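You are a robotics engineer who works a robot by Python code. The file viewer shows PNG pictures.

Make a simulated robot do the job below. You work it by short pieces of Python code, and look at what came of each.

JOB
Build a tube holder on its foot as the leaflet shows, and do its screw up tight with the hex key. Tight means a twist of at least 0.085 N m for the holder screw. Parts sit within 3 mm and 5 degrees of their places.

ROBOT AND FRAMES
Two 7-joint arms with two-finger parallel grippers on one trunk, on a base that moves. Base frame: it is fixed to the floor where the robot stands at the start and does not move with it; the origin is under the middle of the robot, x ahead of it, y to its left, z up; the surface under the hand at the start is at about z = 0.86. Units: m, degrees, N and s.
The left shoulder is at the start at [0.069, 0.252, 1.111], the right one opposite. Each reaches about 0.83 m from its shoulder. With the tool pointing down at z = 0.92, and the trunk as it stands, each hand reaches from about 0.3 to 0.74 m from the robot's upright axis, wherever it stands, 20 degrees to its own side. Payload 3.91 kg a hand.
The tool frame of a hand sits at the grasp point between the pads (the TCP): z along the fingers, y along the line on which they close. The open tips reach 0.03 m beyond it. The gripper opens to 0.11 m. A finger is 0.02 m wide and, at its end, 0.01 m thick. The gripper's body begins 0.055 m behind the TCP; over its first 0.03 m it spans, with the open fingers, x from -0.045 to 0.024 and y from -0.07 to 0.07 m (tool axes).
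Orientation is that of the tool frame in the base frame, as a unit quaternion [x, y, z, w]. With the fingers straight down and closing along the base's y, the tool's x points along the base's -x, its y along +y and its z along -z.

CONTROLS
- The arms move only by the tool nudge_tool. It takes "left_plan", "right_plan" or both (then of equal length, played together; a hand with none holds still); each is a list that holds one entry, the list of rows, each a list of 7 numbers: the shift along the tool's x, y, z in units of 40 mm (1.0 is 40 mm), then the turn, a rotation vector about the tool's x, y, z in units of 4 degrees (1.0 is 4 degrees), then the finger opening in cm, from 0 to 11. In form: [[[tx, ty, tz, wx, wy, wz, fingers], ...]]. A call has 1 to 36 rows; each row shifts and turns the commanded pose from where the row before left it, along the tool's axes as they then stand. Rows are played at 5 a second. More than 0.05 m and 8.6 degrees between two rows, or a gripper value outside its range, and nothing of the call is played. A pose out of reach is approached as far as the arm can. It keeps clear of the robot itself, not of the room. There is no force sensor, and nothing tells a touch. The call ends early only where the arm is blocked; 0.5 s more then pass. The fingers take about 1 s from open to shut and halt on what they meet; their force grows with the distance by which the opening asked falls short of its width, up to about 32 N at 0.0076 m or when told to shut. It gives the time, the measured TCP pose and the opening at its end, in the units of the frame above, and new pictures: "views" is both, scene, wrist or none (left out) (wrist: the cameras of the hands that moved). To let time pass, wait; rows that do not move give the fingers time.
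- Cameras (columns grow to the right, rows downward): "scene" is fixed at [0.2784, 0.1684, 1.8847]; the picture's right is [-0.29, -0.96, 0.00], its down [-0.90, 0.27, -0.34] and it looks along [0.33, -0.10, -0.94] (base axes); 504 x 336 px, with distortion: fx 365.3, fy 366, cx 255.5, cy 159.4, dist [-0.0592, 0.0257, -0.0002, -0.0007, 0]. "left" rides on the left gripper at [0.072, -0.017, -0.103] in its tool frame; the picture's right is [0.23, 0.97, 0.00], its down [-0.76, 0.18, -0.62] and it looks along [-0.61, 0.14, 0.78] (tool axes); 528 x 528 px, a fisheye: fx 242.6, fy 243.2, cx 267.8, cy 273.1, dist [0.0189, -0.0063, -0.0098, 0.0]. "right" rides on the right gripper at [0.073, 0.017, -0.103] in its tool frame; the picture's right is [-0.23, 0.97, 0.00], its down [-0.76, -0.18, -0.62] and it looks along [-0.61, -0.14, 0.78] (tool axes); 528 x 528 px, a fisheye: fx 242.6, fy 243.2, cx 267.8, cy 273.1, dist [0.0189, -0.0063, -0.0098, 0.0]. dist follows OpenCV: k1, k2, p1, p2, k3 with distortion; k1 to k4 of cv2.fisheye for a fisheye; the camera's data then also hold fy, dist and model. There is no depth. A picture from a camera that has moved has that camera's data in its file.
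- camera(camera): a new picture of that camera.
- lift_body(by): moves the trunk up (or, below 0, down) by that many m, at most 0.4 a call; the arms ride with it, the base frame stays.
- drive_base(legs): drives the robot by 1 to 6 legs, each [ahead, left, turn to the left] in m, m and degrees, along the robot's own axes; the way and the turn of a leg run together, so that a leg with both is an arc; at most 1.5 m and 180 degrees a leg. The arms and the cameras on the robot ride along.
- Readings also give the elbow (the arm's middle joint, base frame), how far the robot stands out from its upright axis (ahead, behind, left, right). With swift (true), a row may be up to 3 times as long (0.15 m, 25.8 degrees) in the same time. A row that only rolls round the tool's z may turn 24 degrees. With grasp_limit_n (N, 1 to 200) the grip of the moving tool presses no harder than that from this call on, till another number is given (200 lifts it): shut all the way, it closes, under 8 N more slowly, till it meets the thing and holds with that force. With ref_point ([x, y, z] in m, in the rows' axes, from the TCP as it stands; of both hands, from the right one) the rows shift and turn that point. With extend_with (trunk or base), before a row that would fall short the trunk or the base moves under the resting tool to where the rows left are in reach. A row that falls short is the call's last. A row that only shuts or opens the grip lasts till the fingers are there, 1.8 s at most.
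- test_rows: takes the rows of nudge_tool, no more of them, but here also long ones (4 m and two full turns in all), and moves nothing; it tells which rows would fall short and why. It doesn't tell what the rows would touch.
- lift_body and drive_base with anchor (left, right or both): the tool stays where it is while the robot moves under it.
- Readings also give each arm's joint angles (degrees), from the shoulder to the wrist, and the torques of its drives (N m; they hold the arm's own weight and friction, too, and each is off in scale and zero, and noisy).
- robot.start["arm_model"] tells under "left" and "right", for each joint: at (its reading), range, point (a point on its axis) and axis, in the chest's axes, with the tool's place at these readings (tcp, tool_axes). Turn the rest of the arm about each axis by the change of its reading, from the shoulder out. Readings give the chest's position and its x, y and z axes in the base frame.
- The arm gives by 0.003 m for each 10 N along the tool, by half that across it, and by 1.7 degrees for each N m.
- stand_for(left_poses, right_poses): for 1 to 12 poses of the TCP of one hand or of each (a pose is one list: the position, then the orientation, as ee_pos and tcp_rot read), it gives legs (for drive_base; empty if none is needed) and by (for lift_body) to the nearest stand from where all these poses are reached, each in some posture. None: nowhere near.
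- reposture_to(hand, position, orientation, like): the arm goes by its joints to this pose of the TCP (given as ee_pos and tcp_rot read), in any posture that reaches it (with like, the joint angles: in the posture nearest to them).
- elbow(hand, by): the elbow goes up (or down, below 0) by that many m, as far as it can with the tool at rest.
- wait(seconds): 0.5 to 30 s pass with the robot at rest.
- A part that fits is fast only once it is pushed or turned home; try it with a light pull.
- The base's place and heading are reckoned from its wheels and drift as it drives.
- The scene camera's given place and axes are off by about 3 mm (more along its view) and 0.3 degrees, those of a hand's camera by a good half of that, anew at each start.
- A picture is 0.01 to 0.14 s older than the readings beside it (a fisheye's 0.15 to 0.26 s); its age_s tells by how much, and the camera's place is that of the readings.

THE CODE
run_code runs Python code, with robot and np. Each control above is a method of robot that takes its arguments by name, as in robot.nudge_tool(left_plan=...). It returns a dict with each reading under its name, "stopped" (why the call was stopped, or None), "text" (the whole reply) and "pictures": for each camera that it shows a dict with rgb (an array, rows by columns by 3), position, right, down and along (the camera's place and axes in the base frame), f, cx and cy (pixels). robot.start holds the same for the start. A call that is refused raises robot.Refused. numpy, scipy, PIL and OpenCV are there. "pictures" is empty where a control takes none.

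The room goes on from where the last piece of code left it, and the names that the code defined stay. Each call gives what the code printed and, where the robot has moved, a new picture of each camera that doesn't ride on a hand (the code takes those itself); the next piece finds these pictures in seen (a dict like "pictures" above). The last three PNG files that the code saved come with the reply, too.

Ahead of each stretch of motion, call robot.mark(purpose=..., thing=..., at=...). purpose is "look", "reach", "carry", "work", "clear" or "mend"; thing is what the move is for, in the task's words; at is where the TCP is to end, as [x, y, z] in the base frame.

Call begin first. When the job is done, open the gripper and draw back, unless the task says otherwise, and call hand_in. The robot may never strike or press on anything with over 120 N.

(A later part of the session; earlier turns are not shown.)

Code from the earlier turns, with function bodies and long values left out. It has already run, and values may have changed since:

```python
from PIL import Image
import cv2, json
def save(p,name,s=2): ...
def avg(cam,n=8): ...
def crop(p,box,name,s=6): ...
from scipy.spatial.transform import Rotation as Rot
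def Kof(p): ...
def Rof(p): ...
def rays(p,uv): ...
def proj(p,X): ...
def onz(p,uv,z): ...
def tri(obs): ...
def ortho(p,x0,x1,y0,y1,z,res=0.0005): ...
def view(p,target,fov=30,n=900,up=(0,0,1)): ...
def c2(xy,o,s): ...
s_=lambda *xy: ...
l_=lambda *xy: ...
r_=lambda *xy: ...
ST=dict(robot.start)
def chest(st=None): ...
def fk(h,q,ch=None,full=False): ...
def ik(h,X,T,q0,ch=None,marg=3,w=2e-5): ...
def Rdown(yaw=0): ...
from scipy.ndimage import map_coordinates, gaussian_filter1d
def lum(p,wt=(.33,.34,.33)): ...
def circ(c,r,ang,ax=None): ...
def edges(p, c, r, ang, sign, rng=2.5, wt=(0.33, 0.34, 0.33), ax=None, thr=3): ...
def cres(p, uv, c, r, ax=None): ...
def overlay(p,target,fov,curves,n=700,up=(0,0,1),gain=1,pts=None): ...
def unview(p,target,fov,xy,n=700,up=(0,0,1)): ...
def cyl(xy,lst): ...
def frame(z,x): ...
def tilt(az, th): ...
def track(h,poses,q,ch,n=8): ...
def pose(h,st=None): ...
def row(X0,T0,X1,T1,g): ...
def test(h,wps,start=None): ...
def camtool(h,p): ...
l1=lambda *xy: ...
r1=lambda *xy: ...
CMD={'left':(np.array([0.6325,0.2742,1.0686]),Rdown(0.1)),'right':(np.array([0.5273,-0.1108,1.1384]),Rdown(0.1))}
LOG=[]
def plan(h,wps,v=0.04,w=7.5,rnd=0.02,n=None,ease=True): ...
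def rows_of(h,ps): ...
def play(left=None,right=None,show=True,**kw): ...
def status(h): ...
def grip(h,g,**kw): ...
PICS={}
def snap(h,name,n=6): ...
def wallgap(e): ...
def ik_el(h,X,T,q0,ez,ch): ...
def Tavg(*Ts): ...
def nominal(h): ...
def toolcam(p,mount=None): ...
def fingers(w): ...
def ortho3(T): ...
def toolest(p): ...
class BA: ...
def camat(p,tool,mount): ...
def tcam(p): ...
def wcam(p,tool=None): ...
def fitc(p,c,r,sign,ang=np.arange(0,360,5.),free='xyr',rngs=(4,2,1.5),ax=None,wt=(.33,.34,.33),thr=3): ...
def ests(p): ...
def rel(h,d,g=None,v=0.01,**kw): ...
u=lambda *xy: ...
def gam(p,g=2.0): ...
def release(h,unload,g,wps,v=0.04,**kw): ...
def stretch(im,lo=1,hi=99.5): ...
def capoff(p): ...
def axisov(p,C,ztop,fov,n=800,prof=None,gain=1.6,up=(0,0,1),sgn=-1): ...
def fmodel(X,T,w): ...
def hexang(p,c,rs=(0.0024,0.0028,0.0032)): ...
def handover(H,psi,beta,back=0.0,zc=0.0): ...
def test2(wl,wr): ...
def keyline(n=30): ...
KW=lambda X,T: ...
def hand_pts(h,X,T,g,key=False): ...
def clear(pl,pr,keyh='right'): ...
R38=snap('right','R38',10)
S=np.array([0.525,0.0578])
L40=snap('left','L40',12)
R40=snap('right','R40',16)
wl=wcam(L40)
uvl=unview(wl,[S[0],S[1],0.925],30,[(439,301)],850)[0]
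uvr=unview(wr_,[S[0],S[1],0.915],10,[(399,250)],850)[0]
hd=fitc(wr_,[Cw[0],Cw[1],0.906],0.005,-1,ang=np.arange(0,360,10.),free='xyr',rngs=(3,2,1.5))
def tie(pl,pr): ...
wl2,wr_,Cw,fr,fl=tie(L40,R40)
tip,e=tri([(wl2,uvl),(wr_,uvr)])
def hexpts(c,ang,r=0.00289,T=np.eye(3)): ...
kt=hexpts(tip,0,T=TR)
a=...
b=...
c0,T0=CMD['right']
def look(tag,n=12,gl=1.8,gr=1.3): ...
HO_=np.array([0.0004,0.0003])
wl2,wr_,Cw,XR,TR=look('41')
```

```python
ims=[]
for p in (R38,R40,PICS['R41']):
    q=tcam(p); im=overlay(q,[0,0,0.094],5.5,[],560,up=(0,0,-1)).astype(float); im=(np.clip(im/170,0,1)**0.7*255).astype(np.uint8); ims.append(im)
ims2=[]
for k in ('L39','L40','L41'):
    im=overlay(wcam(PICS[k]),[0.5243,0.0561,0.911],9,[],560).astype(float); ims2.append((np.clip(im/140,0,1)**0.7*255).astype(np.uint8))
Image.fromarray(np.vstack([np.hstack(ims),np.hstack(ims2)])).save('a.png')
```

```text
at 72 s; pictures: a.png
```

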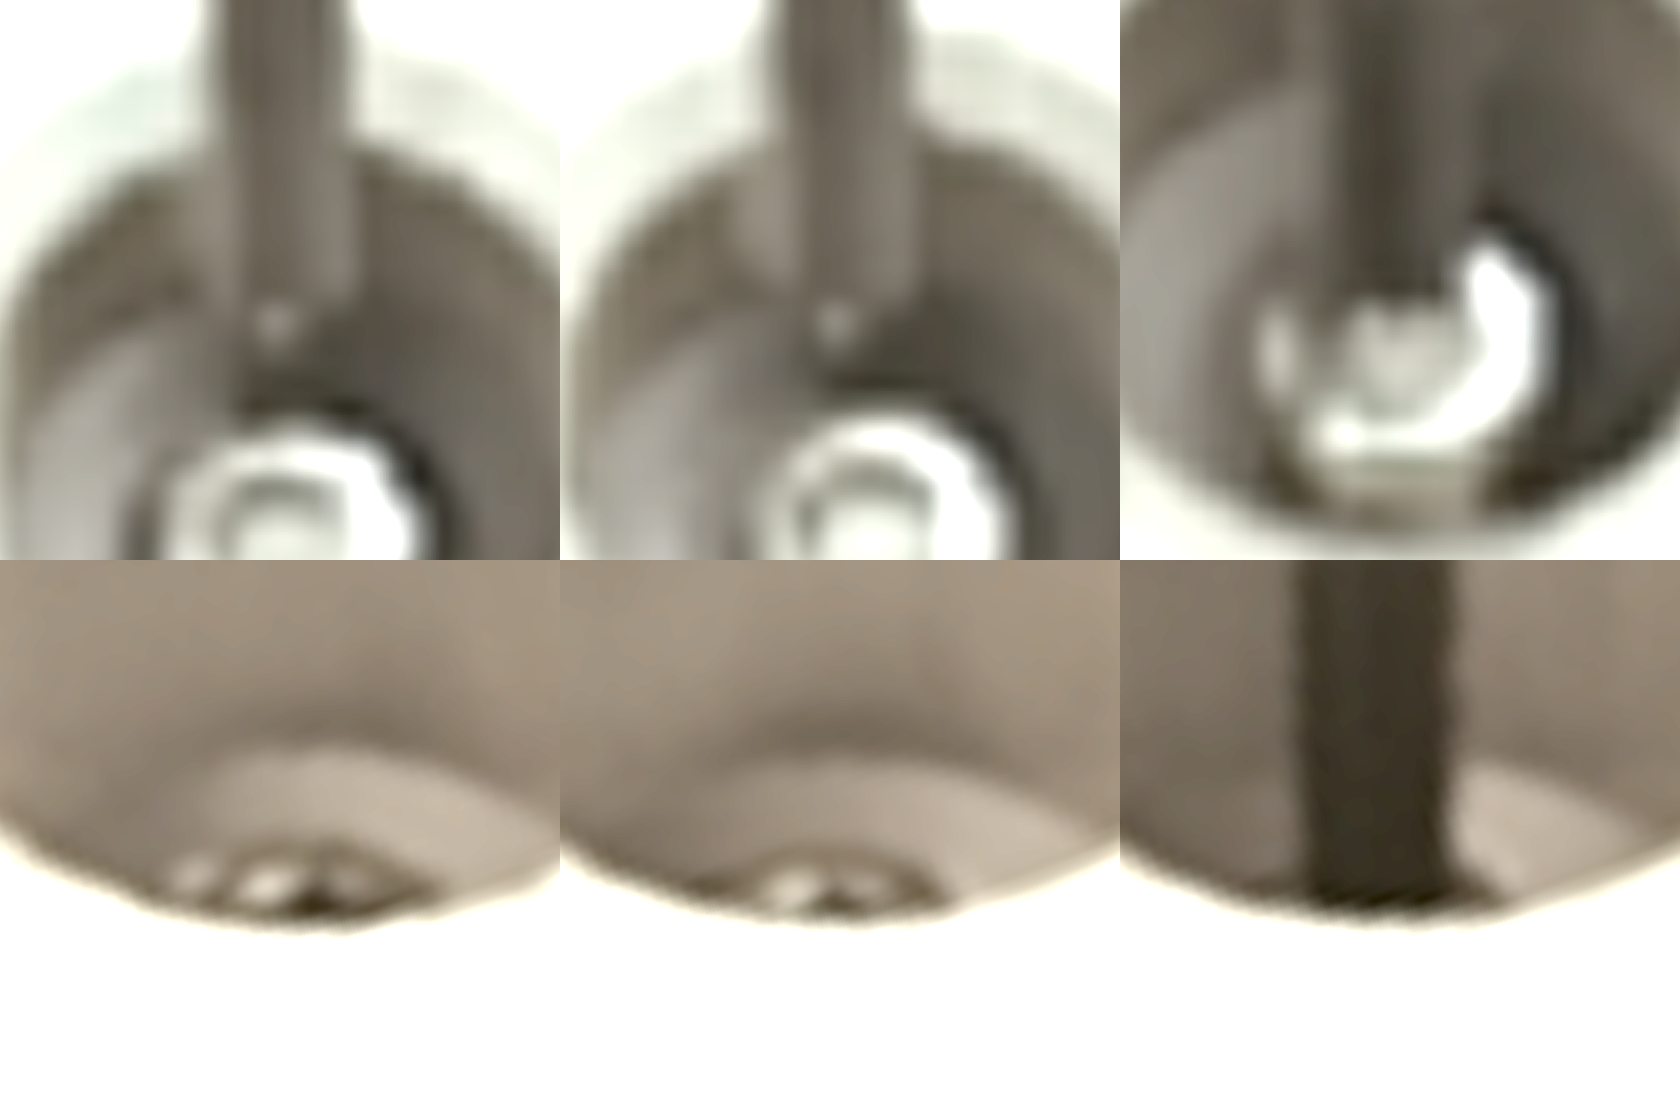

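```python
c0,T0=CMD['right']; a70=np.array([np.cos(np.radians(71)),np.sin(np.radians(71)),0]); l20=np.array([np.cos(np.radians(-19)),np.sin(np.radians(-19)),0])
d=-0.0019*a70-0.0002*l20
play(right=[(c0+d,T0,0.0),(c0+d+[0,0,-0.002],T0,0.0),(c0+d+[0,0,-0.0042],T0,0.0)])
wl2,wr_,Cw,XR,TR=look('42')
def tipview(ks,n=560):
    ims=[]
    for k in ks:
        im=overlay(tcam(PICS[k]),[0,0,0.094],5.5,[],n,up=(0,0,-1)).astype(float); im=(np.clip(im/220,0,1)**0.7*255).astype(np.uint8); ims.append(im)
    Image.fromarray(np.hstack(ims)).save('b.png')
tipview(['R41','R42'])
```

```text
right t 73.4 cmd [0.5256 0.0555 0.9998] meas-cmd mm [-0.9  2.   2.7] deg [-0.16  0.04  0.16] w 0.0045 
  q [120.9, 35.1, -77.3, 118.1, -81.8, 101.5, -155.9] tau [16.28, -0.13, 8.46, -0.79, 0.07, -0.14, 0.03] chest [0.1566, 0.18, 1.1213]
rim [0.526  0.0591 0.923 ] (60, 0.11) (array([0.5247, 0.0561, 0.9242, 0.0158]), 61, 0.1) tool [0.5244 0.0575 1.0022]
at 73 s; pictures: scene, a.png, b.png
```

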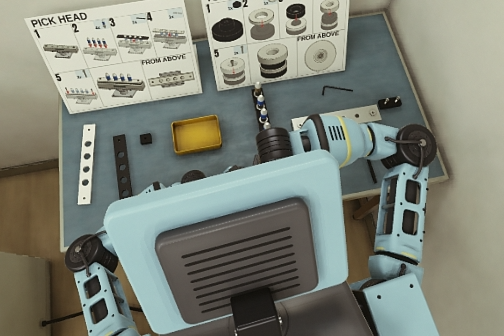

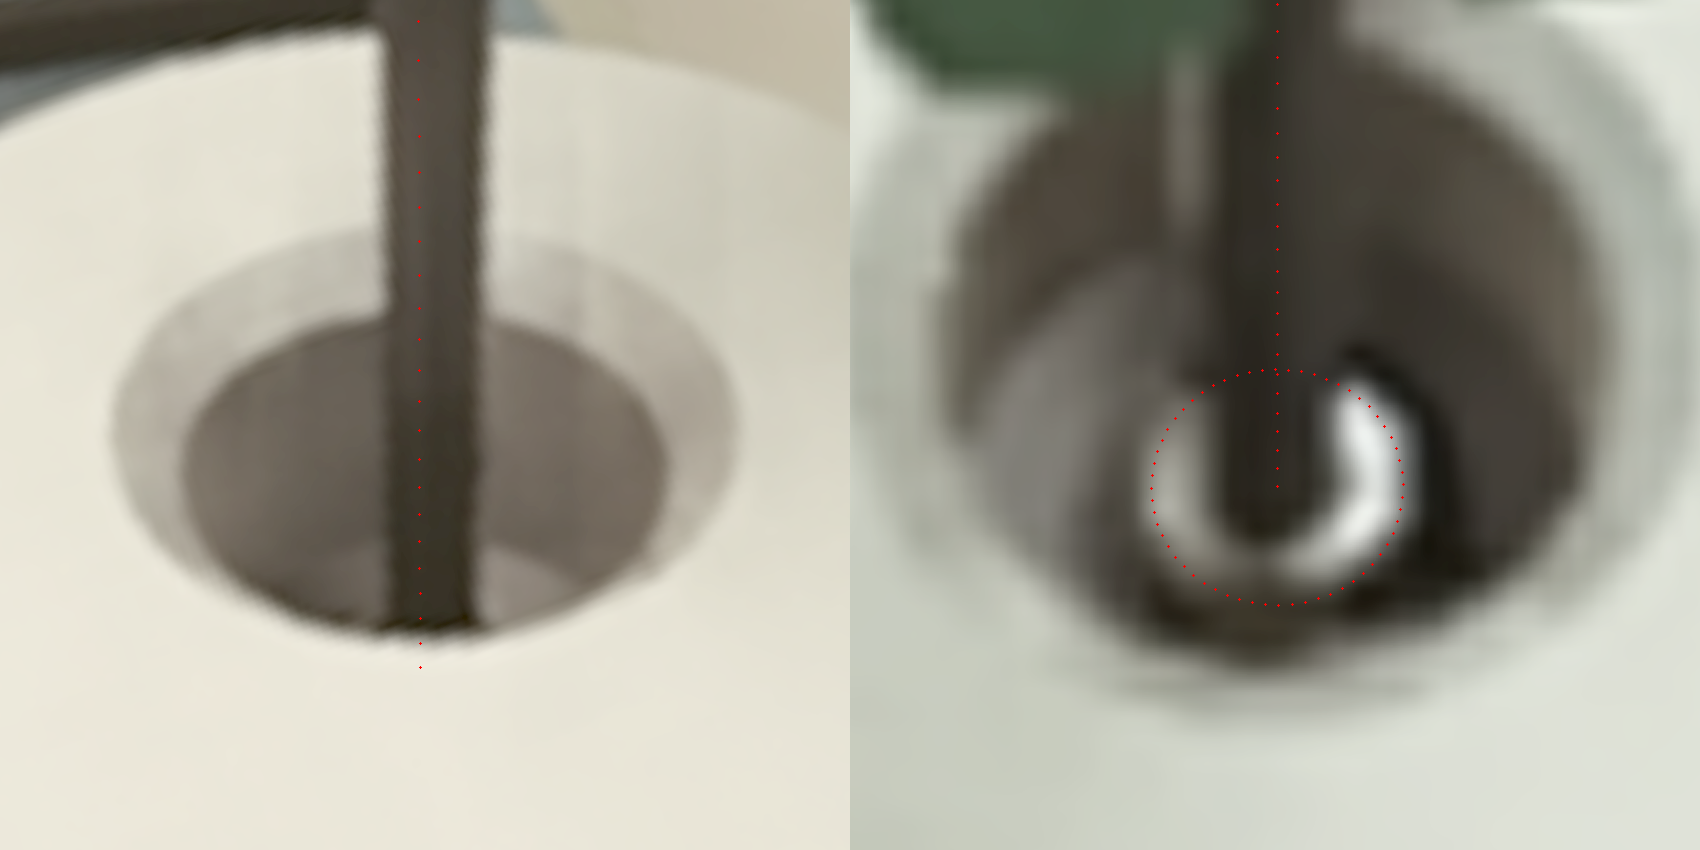

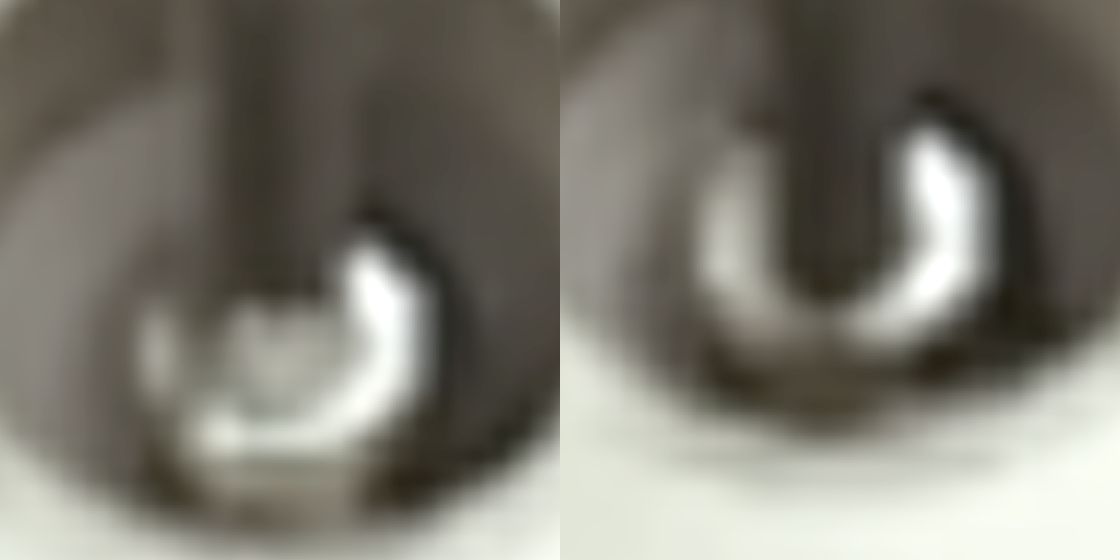

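```python
REF=np.array([-0.0024,-0.0003,0.098])
def roll(degs,shifts=None,g=0.0,show=True,**kw):
    # shifts: world shift of the key's tip per row
    X,T=CMD['right']; P_=X+T@REF; rows=[]
    for i,a in enumerate(degs):
        d=np.zeros(3) if shifts is None else np.array(shifts[i],float)
        rows.append(list(map(float,np.r_[T.T@d/0.04,0,0,a/4,g]))); P_=P_+d; T=T@Rot.from_euler('z',a,degrees=True).as_matrix()
    r=robot.nudge_tool(right_plan=[rows],ref_point=list(map(float,REF)),**kw)
    ST.update({k:v for k,v in r.items() if k!='pictures'}); CMD['right']=(P_-T@REF,T); LOG.append((dict(ST),dict(CMD)))
    if r['stopped']: print('STOPPED',r['text']); raise RuntimeError(r['stopped'])
    if show: status('right'); print('  left tau',ST['left_joint torques'],'w',ST['left_gripper_width'])
    return r
robot.mark(purpose='work',thing='holder screw, turned with the hex key',at=[0.5245,0.0575,0.999])
n=14
r=roll([5.0]*n,[0.0004*l20 if i==0 else np.zeros(3) for i in range(n)])
wl2,wr_,Cw,XR,TR=look('43'); tipview(['R42','R43'])
```

```text
right t 76.6 cmd [0.5251 0.058  0.9998] meas-cmd mm [0.1 1.3 1.7] deg [-0.13 -0.22 -0.1 ] w 0.0045 
  q [123.7, 35.2, -80.7, 118.2, -81.0, 98.8, -85.7] tau [16.85, -0.06, 10.11, -0.84, 0.13, -0.47, -0.05] chest [0.1565, 0.1799, 1.1213]
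  left tau [11.61, -0.21, 8.5, 1.18, 0.3, 0.1, -0.02] w 0.067
rim [0.5264 0.0584 0.923 ] (59, 0.09) (array([0.5242, 0.0561, 0.9242, 0.0158]), 60, 0.09) tool [0.5249 0.0599 1.001 ]
at 77 s; pictures: scene, a.png, b.png
```

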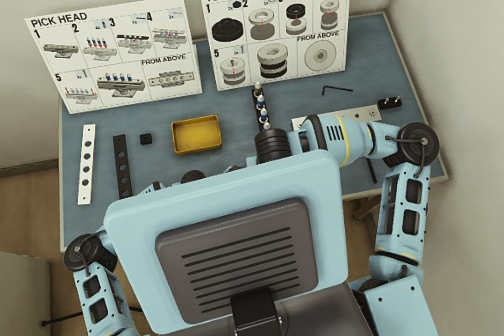

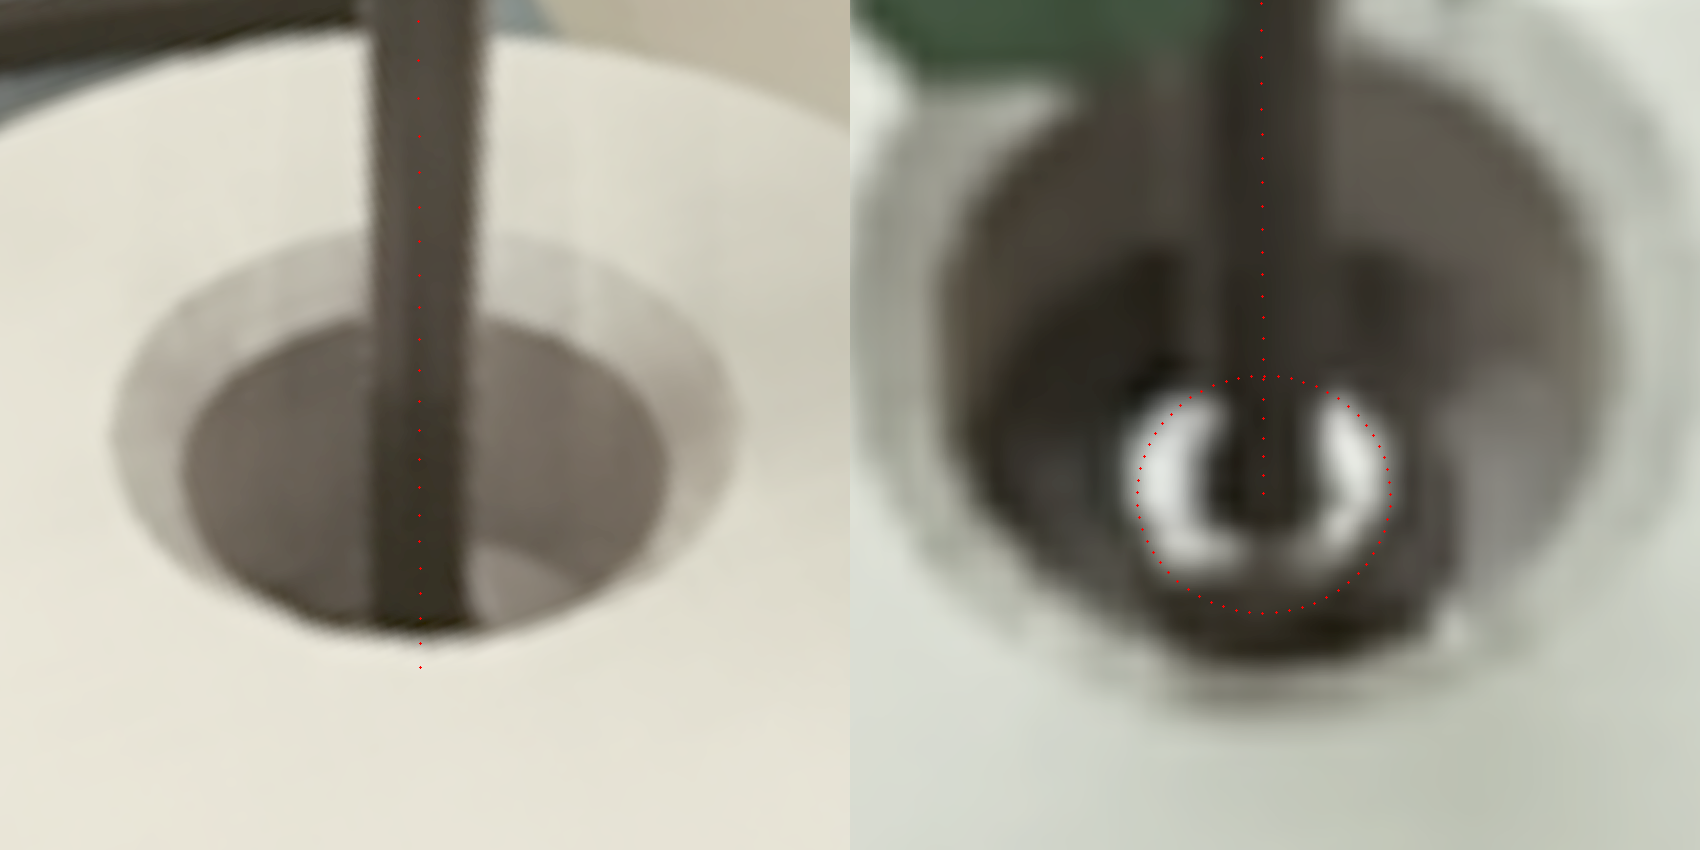

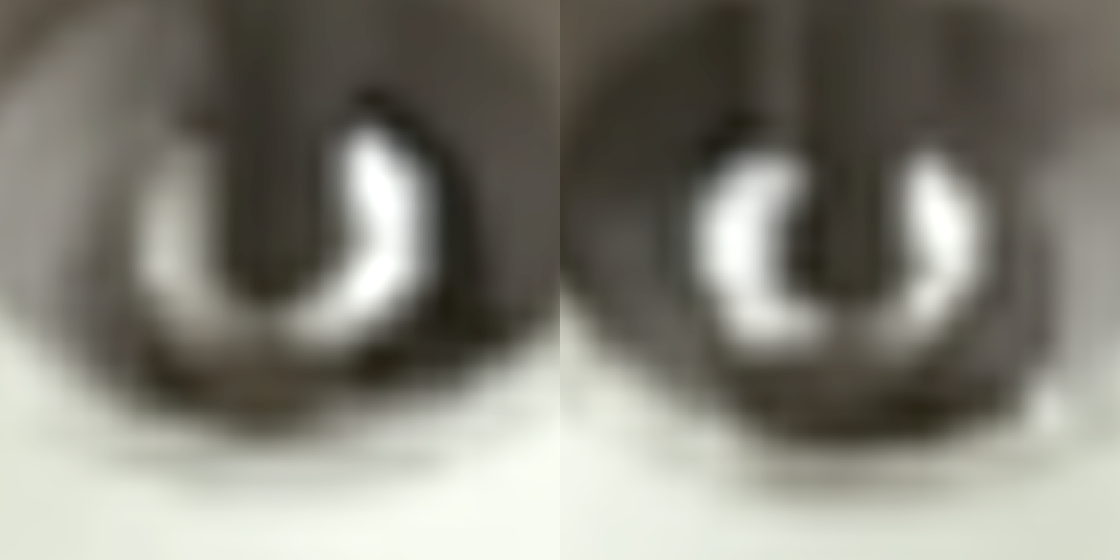

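```python
def zfk(): 
    X,T=pose('right'); Xf,_=fk('right',ST['right_joint angles']); return (X[2]+Xf[2])/2
def brief():
    X,T=pose('right'); c=CMD['right']; tau=ST['right_joint torques']
    yaw=np.degrees(Rot.from_matrix(c[1].T@T).as_rotvec())
    print('t %.1f q7 %.1f z %.4f cmdz %.4f err'%(ST['clock'],ST['right_joint angles'][6],zfk(),c[0][2]),((X-c[0])*1000).round(1)[:2],yaw.round(2),'w',ST['right_gripper_width'],'tau',tau[0],tau[2],tau[4:],'chest z',ST['chest position'][2])
    return tau[6],ST['right_gripper_width']
for i in range(4):
    roll([15.,15.],[[0,0,-0.0007 if i==0 else 0]]*2,show=False); t7,wd=brief()
    if wd>0.0051 or abs(t7+0.06)>0.16: break
wl2,wr_,Cw,XR,TR=look('44'); tipview(['R42','R43','R44'])
```

```text
t 77.5 q7 -56.2 z 1.0021 cmdz 0.9984 err [-0.4  1.9] [-0.16 -0.43 -0.01] w 0.0045 tau 15.25 7.1 [0.56, -0.37, 0.11] chest z 1.1205
rim [0.5259 0.0574 0.923 ] (60, 0.1) (array([0.5246, 0.0557, 0.9237, 0.0158]), 62, 0.09) tool [0.5254 0.0614 1.0024]
at 77 s; pictures: scene, a.png, b.png
```

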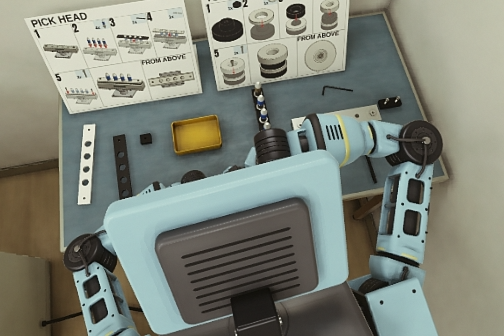

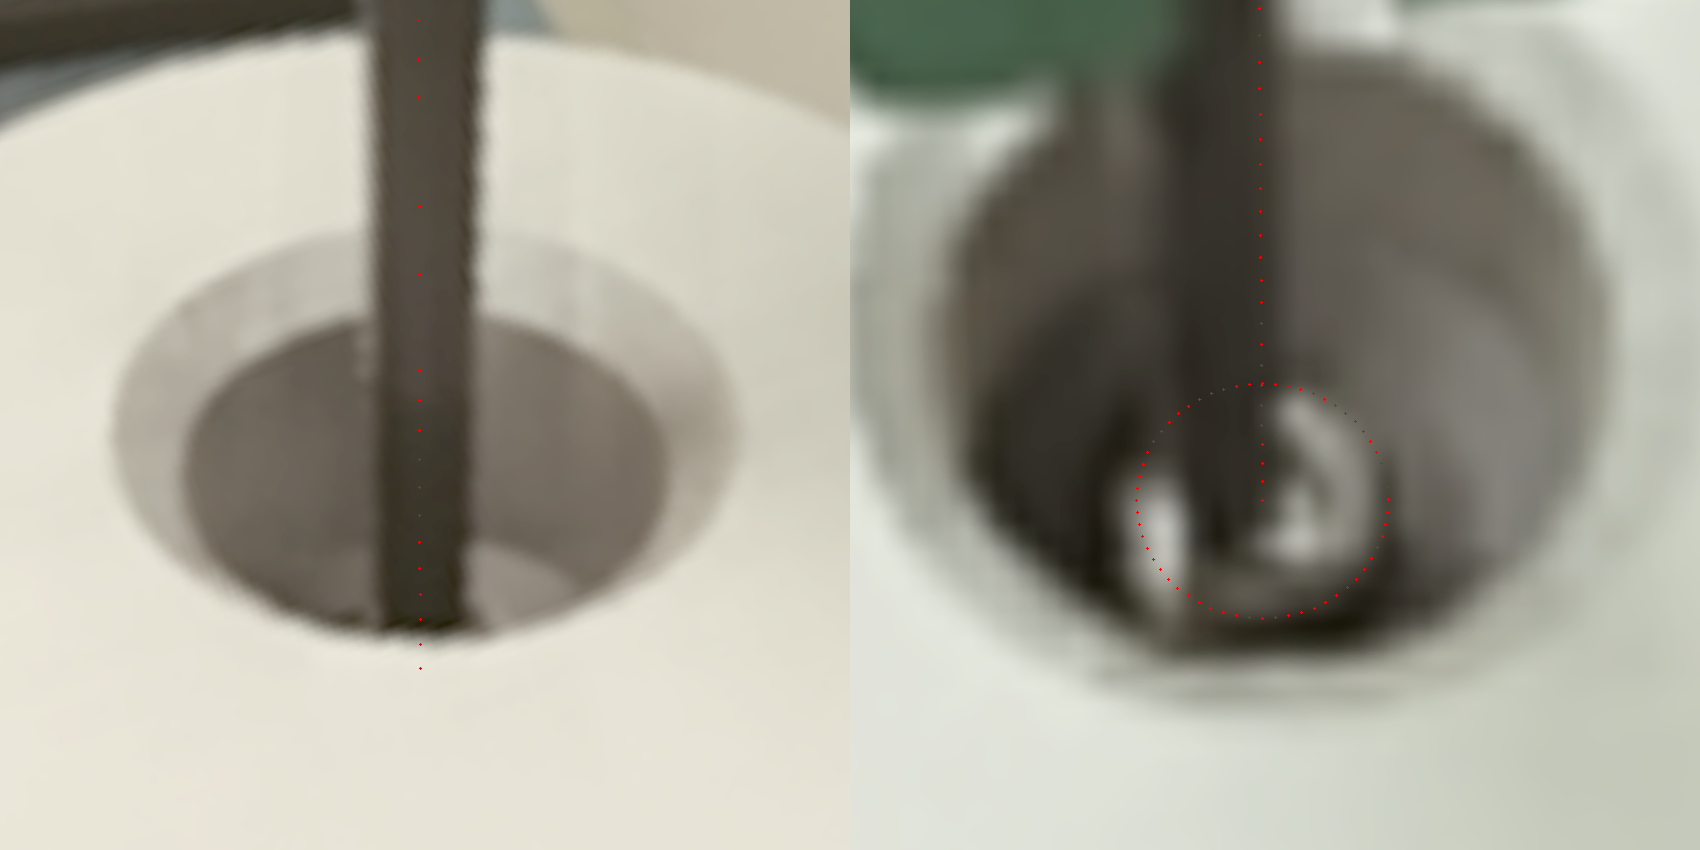

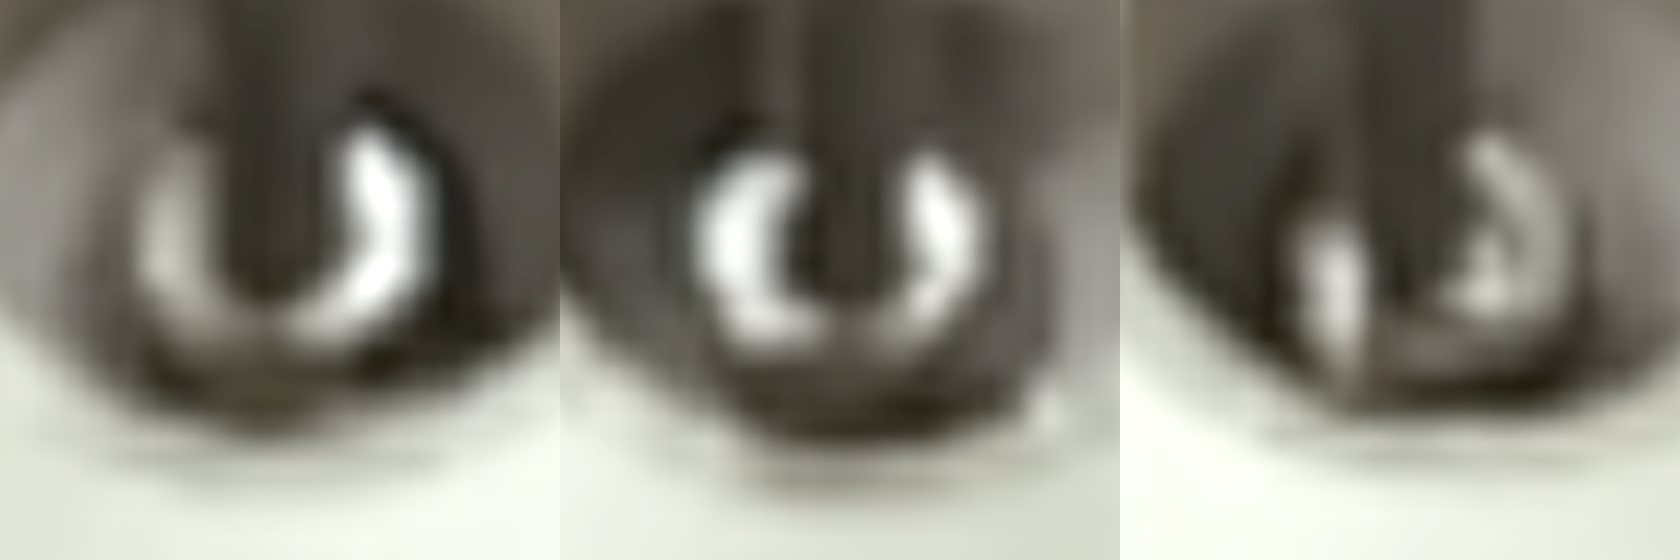

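```python
robot.mark(purpose='mend',thing="hex key, centred again over the screw's socket",at=[0.525,0.059,1.009])
REF=np.array([-0.0015,0.0,0.0955])
c0,T0=CMD['right']; d=T0@[-0.0003,-0.0011,0]
play(right=[(c0+[0,0,0.005],T0,0.0),(c0+d+[0,0,0.0115],T0,0.0)])
wl2,wr_,Cw,XR,TR=look('45',n=20,gr=1.1); tipview(['R44','R45'],800)
```

```text
right t 78.4 cmd [0.5253 0.058  1.0099] meas-cmd mm [ 1.   1.7 -1. ] deg [-0.07  0.15  0.01] w 0.0045 
  q [127.2, 35.4, -83.3, 117.4, -78.5, 97.0, -56.6] tau [19.46, 0.66, 11.59, -2.0, 0.28, 0.05, -0.17] chest [0.157, 0.1784, 1.1203]
rim [0.5268 0.0562 0.923 ] (61, 0.09) (array([0.5249, 0.0558, 0.9237, 0.0158]), 59, 0.11) tool [0.5255 0.0596 1.0091]
at 78 s; pictures: scene, a.png, b.png
```

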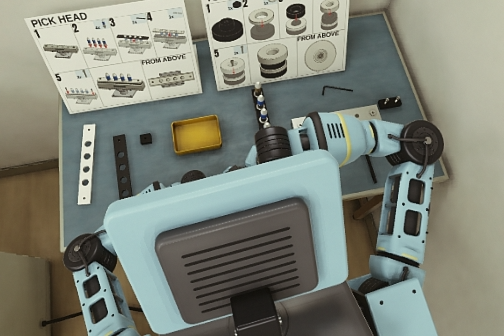

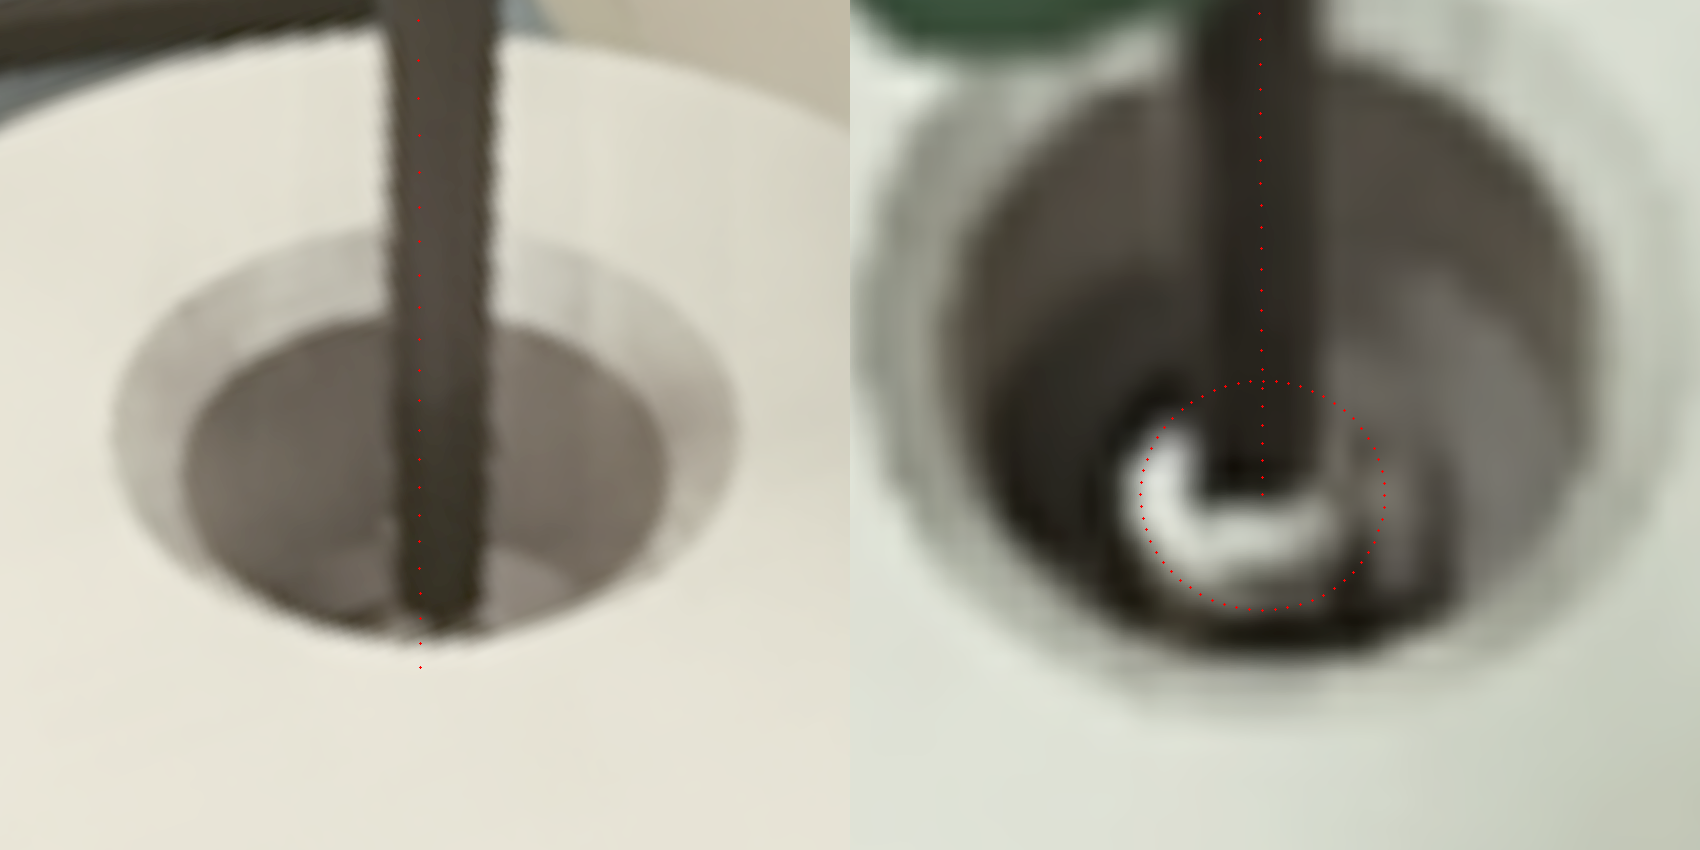

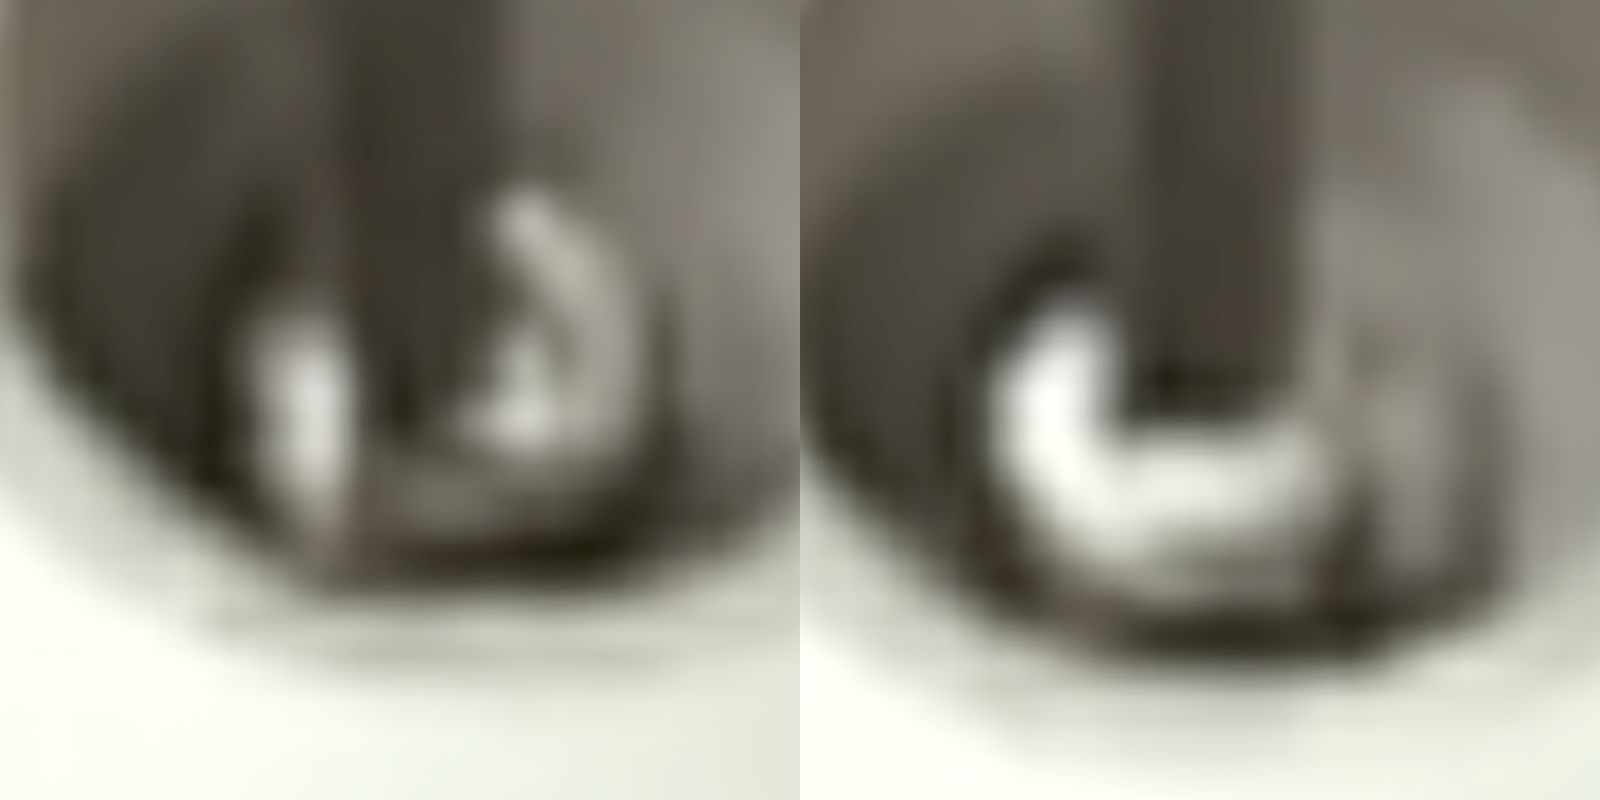

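```python
r=roll([-20.]*4,[[0.0003,0,0.005],[0.0003,0,0.005],[0.0003,0,0.003],[0,0,0]])
wl2,wr_,Cw,XR,TR=look('46',n=30,gr=1.1)
def sock(ks,z=0.9055):
    ims=[]
    for k in ks:
        p=PICS[k]; w=wcam(p)
        if p['hand']=='right' or k=='L29':
            c=fitc(w,[S[0]+.001,S[1],z],0.005,-1,ang=np.arange(0,360,10.),free='xyr',rngs=(3,2,1.5),thr=1)[0][:3]
        else: c=np.array([0.5248,0.0563,z])
        im=ortho(w,c[0]-.007,c[0]+.007,c[1]-.007,c[1]+.007,z,0.000025)[:560,:560].astype(float)
        lo,hi=np.percentile(im,[2,99 if (p['hand']=='right' or k=='L29') else 45]); im=np.ascontiguousarray((np.clip((im-lo)/(hi-lo),0,1)*255).astype(np.uint8))
        for a in range(0,360,30): cv2.circle(im,(int(280-250*np.sin(np.radians(a))),int(280-250*np.cos(np.radians(a)))),3,(255,0,0),-1)
        ims.append(im)
    return np.hstack(ims)
Image.fromarray(np.vstack([sock(['L29','R38','R40']),sock(['L40','L46','R46'])])).save('b.png')
```

```text
Traceback (most recent call last):
  File "code75", line 2, in <module>
    r=roll([-20.]*4,[[0.0003,0,0.005],[0.0003,0,0.005],[0.0003,0,0.003],[0,0,0]])
  File "code72", line 9, in roll
    r=robot.nudge_tool(right_plan=[rows],ref_point=list(map(float,REF)),**kw)
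Refused: row 1 steps farther than a row can; nothing moved
at 78 s; pictures: scene
```

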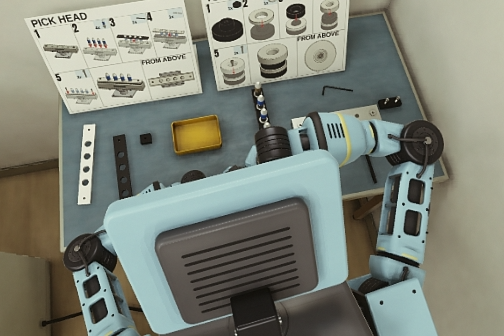

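```python
r=roll([-8.,-8.,-22.,-22.,-20.],[[0.0005,0,0.007],[0.0004,0,0.006],[0,0,0],[0,0,0],[0,0,0]])
wl2,wr_,Cw,XR,TR=look('46',n=30,gr=1.1)
def sock(ks,z=0.9055):
    ims=[]
    for k in ks:
        p=PICS[k]; w=wcam(p)
        if p['hand']=='right' or k=='L29':
            c=fitc(w,[S[0]+.001,S[1],z],0.005,-1,ang=np.arange(0,360,10.),free='xyr',rngs=(3,2,1.5),thr=1)[0][:3]
        else: c=np.array([0.5248,0.0563,z])
        im=ortho(w,c[0]-.007,c[0]+.007,c[1]-.007,c[1]+.007,z,0.000025)[:560,:560].astype(float)
        lo,hi=np.percentile(im,[2,99 if (p['hand']=='right' or k=='L29') else 45]); im=np.ascontiguousarray((np.clip((im-lo)/(hi-lo),0,1)*255).astype(np.uint8))
        for a in range(0,360,30): cv2.circle(im,(int(280-250*np.sin(np.radians(a))),int(280-250*np.cos(np.radians(a)))),3,(255,0,0),-1)
        ims.append(im)
    return np.hstack(ims)
Image.fromarray(np.vstack([sock(['L29','R38','R40']),sock(['L40','L46','R46'])])).save('b.png')
```

```text
right t 79.8 cmd [0.5262 0.0561 1.0229] meas-cmd mm [-0.7  2.6  0.4] deg [-0.08  0.22 -0.12] w 0.0045 
  q [126.2, 35.0, -79.8, 116.7, -77.9, 100.0, -136.2] tau [19.59, -0.12, 10.83, -1.89, 0.2, 0.01, -0.04] chest [0.1571, 0.1783, 1.1208]
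  left tau [10.01, -0.46, 9.26, 1.63, 0.35, 0.32, -0.15] w 0.067
rim [0.5276 0.0587 0.923 ] (61, 0.11) (array([0.525 , 0.0554, 0.9234, 0.0158]), 58, 0.1) tool [0.5258 0.0584 1.0229]
at 80 s; pictures: scene, a.png, b.png
```

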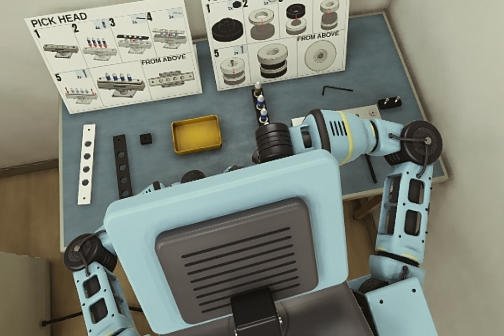

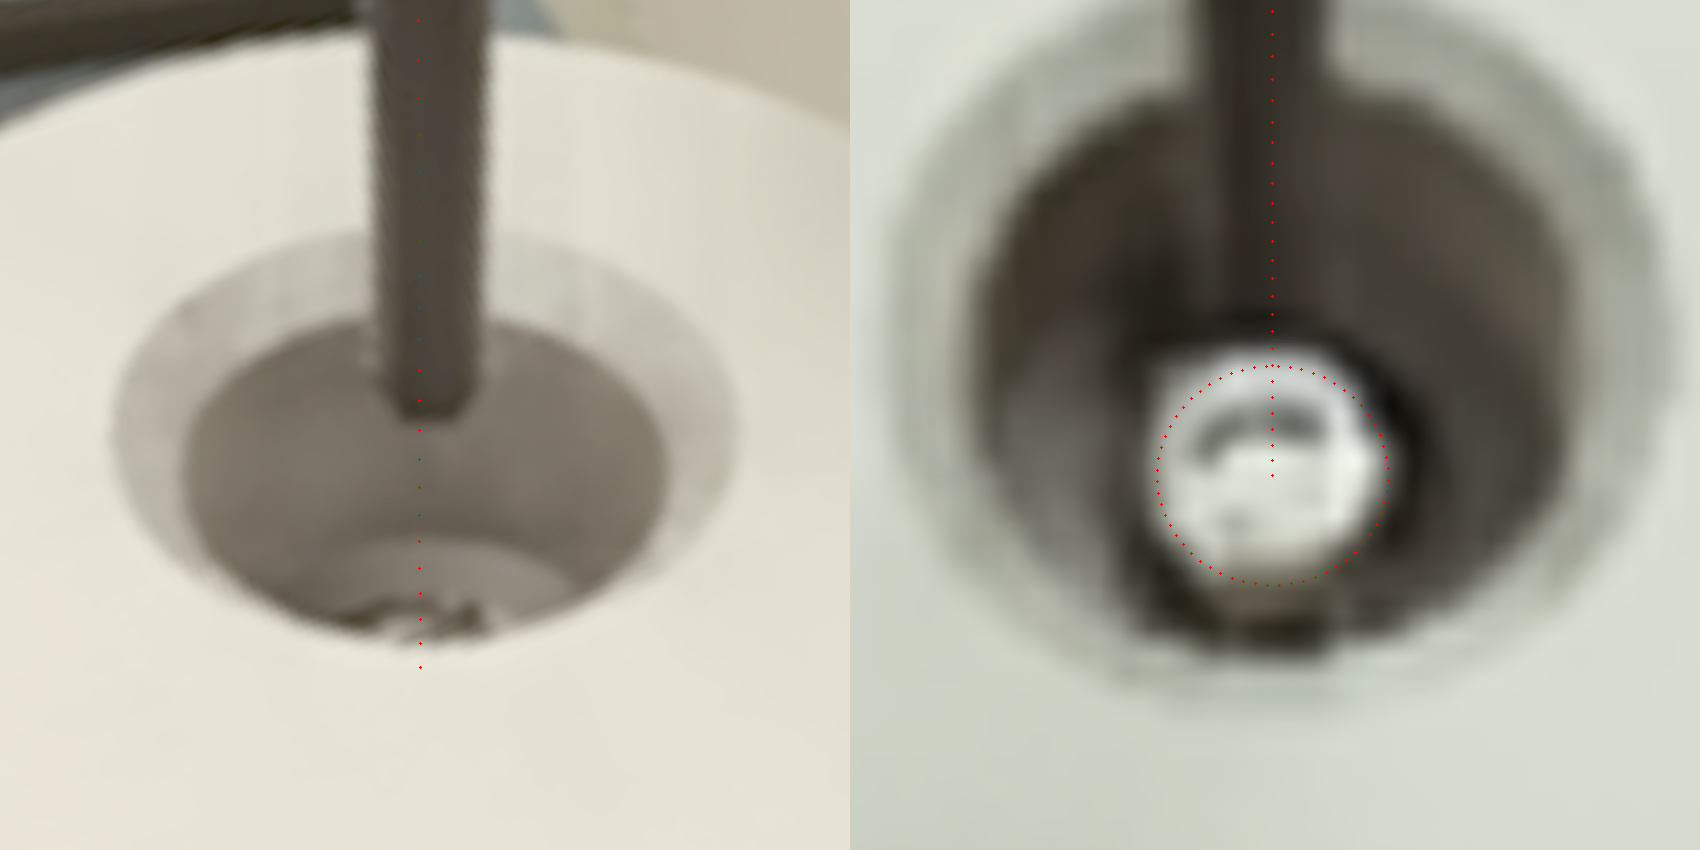

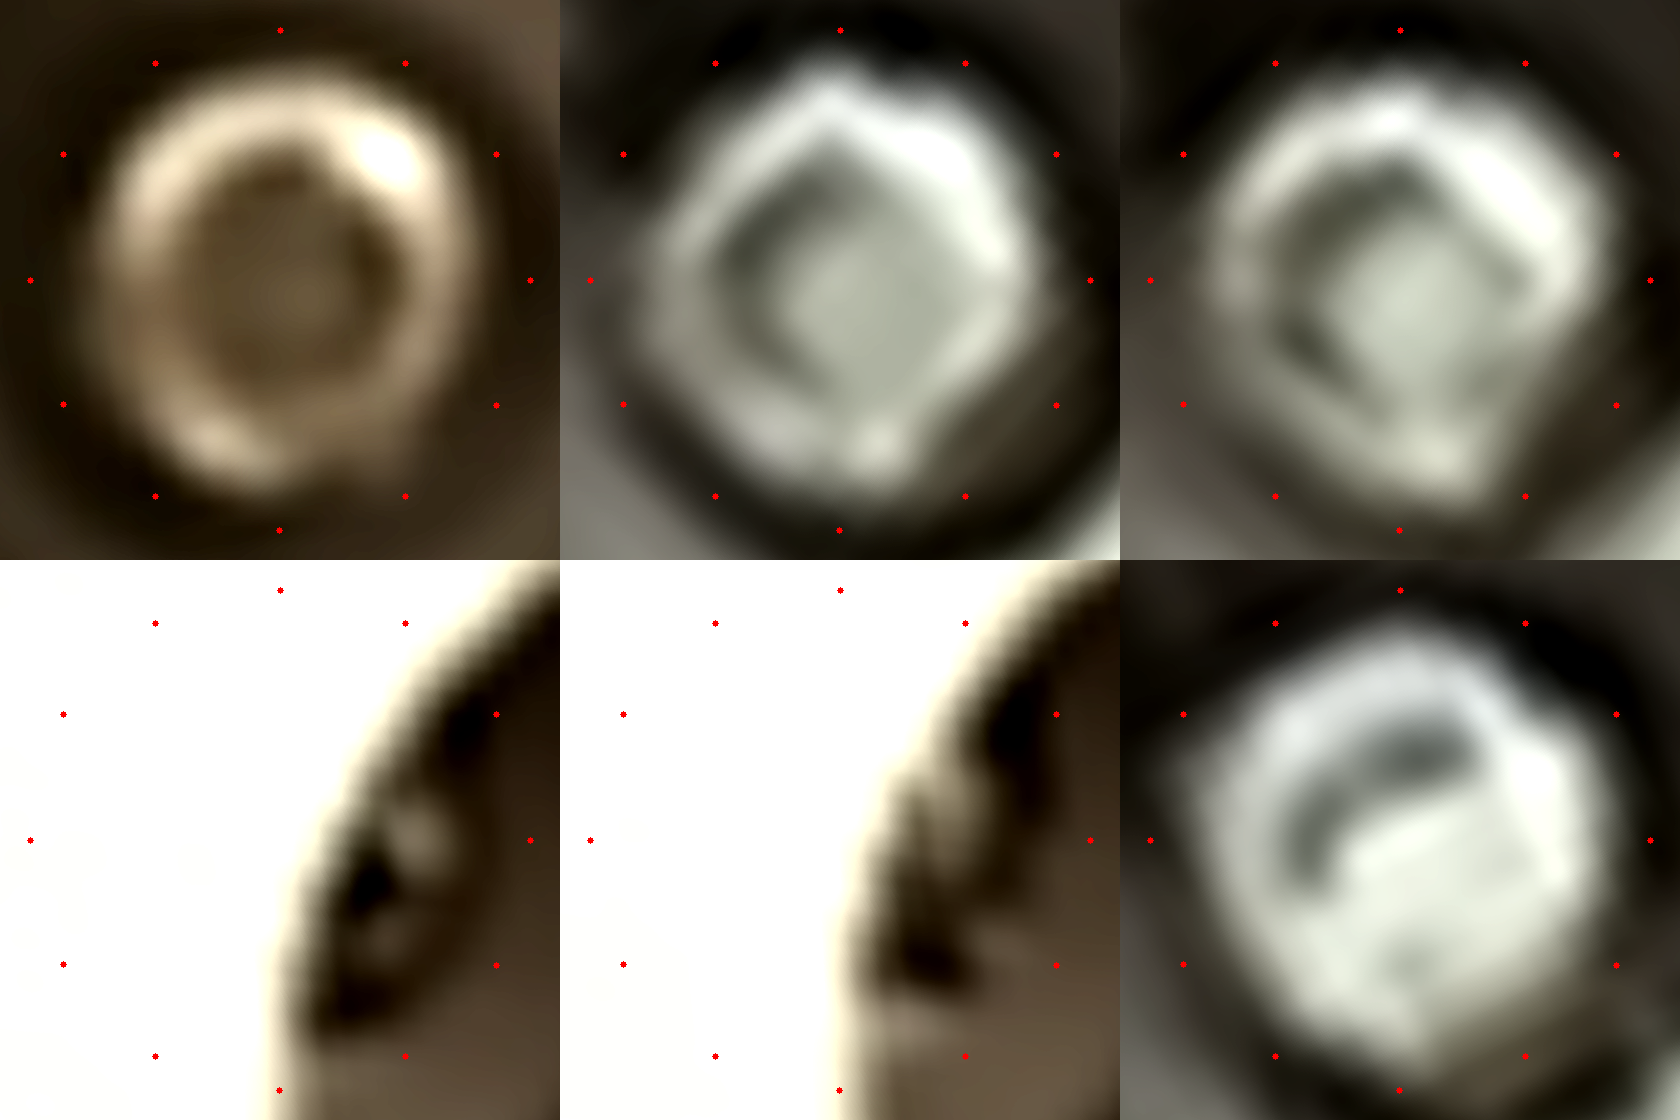

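```python
ZC=1.0027
def headoff(k,h=None,ang=np.arange(-110,111,10.)):
    p=PICS[k]; q=tcam(p); X,T=toolest(p); h=X[2]-ZC if h is None else h
    f=fitc(q,[-0.0015,0,0.0955+h],0.005,-1,ang=ang,free='xy',rngs=(3,2,1.5),thr=2)
    f2=fitc(q,[-0.0015,0,0.0955+h-0.0155],0.0125,1,ang=np.arange(-140,141,5.),free='xy',rngs=(3,2,1.5),thr=1)
    print(k,'h %.1f'%(h*1000),'head',(f[0][:2]*1000).round(2),f[1:3],'bore',(f2[0][:2]*1000).round(2),f2[1:3]); return f[0][:2],f2[0][:2]
for k in ['R40','R41','R42','R43','R44','R45','R46']: headoff(k)
def leftoff(k):
    # key's sideways offset from the recess's axis as the left camera sees it (mm, + toward azimuth 159), at two heights
    w=wcam(PICS[k]); fl=fitc(w,[S[0],S[1]-0.001,0.924],0.0158,1,ang=np.r_[np.arange(-65,250,5.)],free='xyz',rngs=(4,2,1.5),thr=0.8)[0][:3]
    v=fl[:2]-w['position'][:2]; v/=np.linalg.norm(v); rt=np.array([v[1],-v[0],0]); G_=lum(w); out=[]
    for z0,z1 in ((-0.012,-0.004),(0.008,0.016),(0.025,0.035)):
        s=np.arange(-0.006,0.006,0.00005); pr=np.zeros(len(s))
        for z in np.linspace(z0,z1,12):
            uv=proj(w,fl+[0,0,z]+np.outer(s,rt)); pr+=map_coordinates(G_,[uv[:,1],uv[:,0]],order=1)
        g=np.gradient(gaussian_filter1d(pr,4)); a=s[np.argmin(g[:len(s)//2+20])]; b=s[len(s)//2-20+np.argmax(g[len(s)//2-20:])]
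        out.append((round((a+b)*500,2),round((b-a)*1000,2)))
    print(k,'left view (offset,width):',out,'rt',rt[:2].round(2)); return out
for k in ['L41','L42','L43','L44','L45','L46']: leftoff(k)
```

```text
R40 h 29.2 head [-0.14 -1.52] (23, 0.2) bore [ 0.3 -1.2] (57, 0.2)
R41 h 1.3 head [0.91 0.41] (23, 0.11) bore [1.78 0.43] (57, 0.29)
R42 h -0.5 head [-2.45 -0.43] (23, 0.11) bore [-1.49 -0.37] (57, 0.2)
R43 h -1.7 head [-1.72 -0.31] (23, 0.19) bore [-0.51 -0.77] (56, 0.2)
R44 h -0.3 head [-1.53 -1.42] (22, 0.17) bore [-1.39 -2.57] (57, 0.17)
R45 h 6.4 head [-3.83 -0.11] (21, 0.37) bore [-2.18 -1.33] (57, 0.1)
R46 h 20.2 head [-2.16 -0.47] (23, 0.19) bore [-0.92 -0.8 ] (56, 0.1)
L41 left view (offset,width): [(np.float64(-0.8), np.float64(5.1)), (np.float64(-0.73), np.float64(5.05)), (np.float64(-0.73), np.float64(5.15))] rt [-0.94  0.35]
L42 left view (offset,width): [(np.float64(0.37), np.float64(4.95)), (np.float64(0.42), np.float64(4.95)), (np.float64(0.45), np.float64(5.0))] rt [-0.94  0.35]
L43 left view (offset,width): [(np.float64(-0.33), np.float64(5.25)), (np.float64(-0.03), np.float64(5.25)), (np.float64(0.17), np.float64(5.35))] rt [-0.94  0.35]
L44 left view (offset,width): [(np.float64(-0.1), np.float64(5.1)), (np.float64(-0.0), np.float64(5.2)), (np.float64(0.17), np.float64(5.25))] rt [-0.94  0.35]
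L45 left view (offset,width): [(np.float64(0.87), np.float64(4.85)), (np.float64(0.72), np.float64(5.15)), (np.float64(0.82), np.float64(5.15))] rt [-0.94  0.35]
L46 left view (offset,width): [(np.float64(-1.63), np.float64(5.15)), (np.float64(0.2), np.float64(5.4)), (np.float64(0.22), np.float64(5.45))] rt [-0.94  0.35]
at 80 s; pictures: none, as the robot has not moved
```

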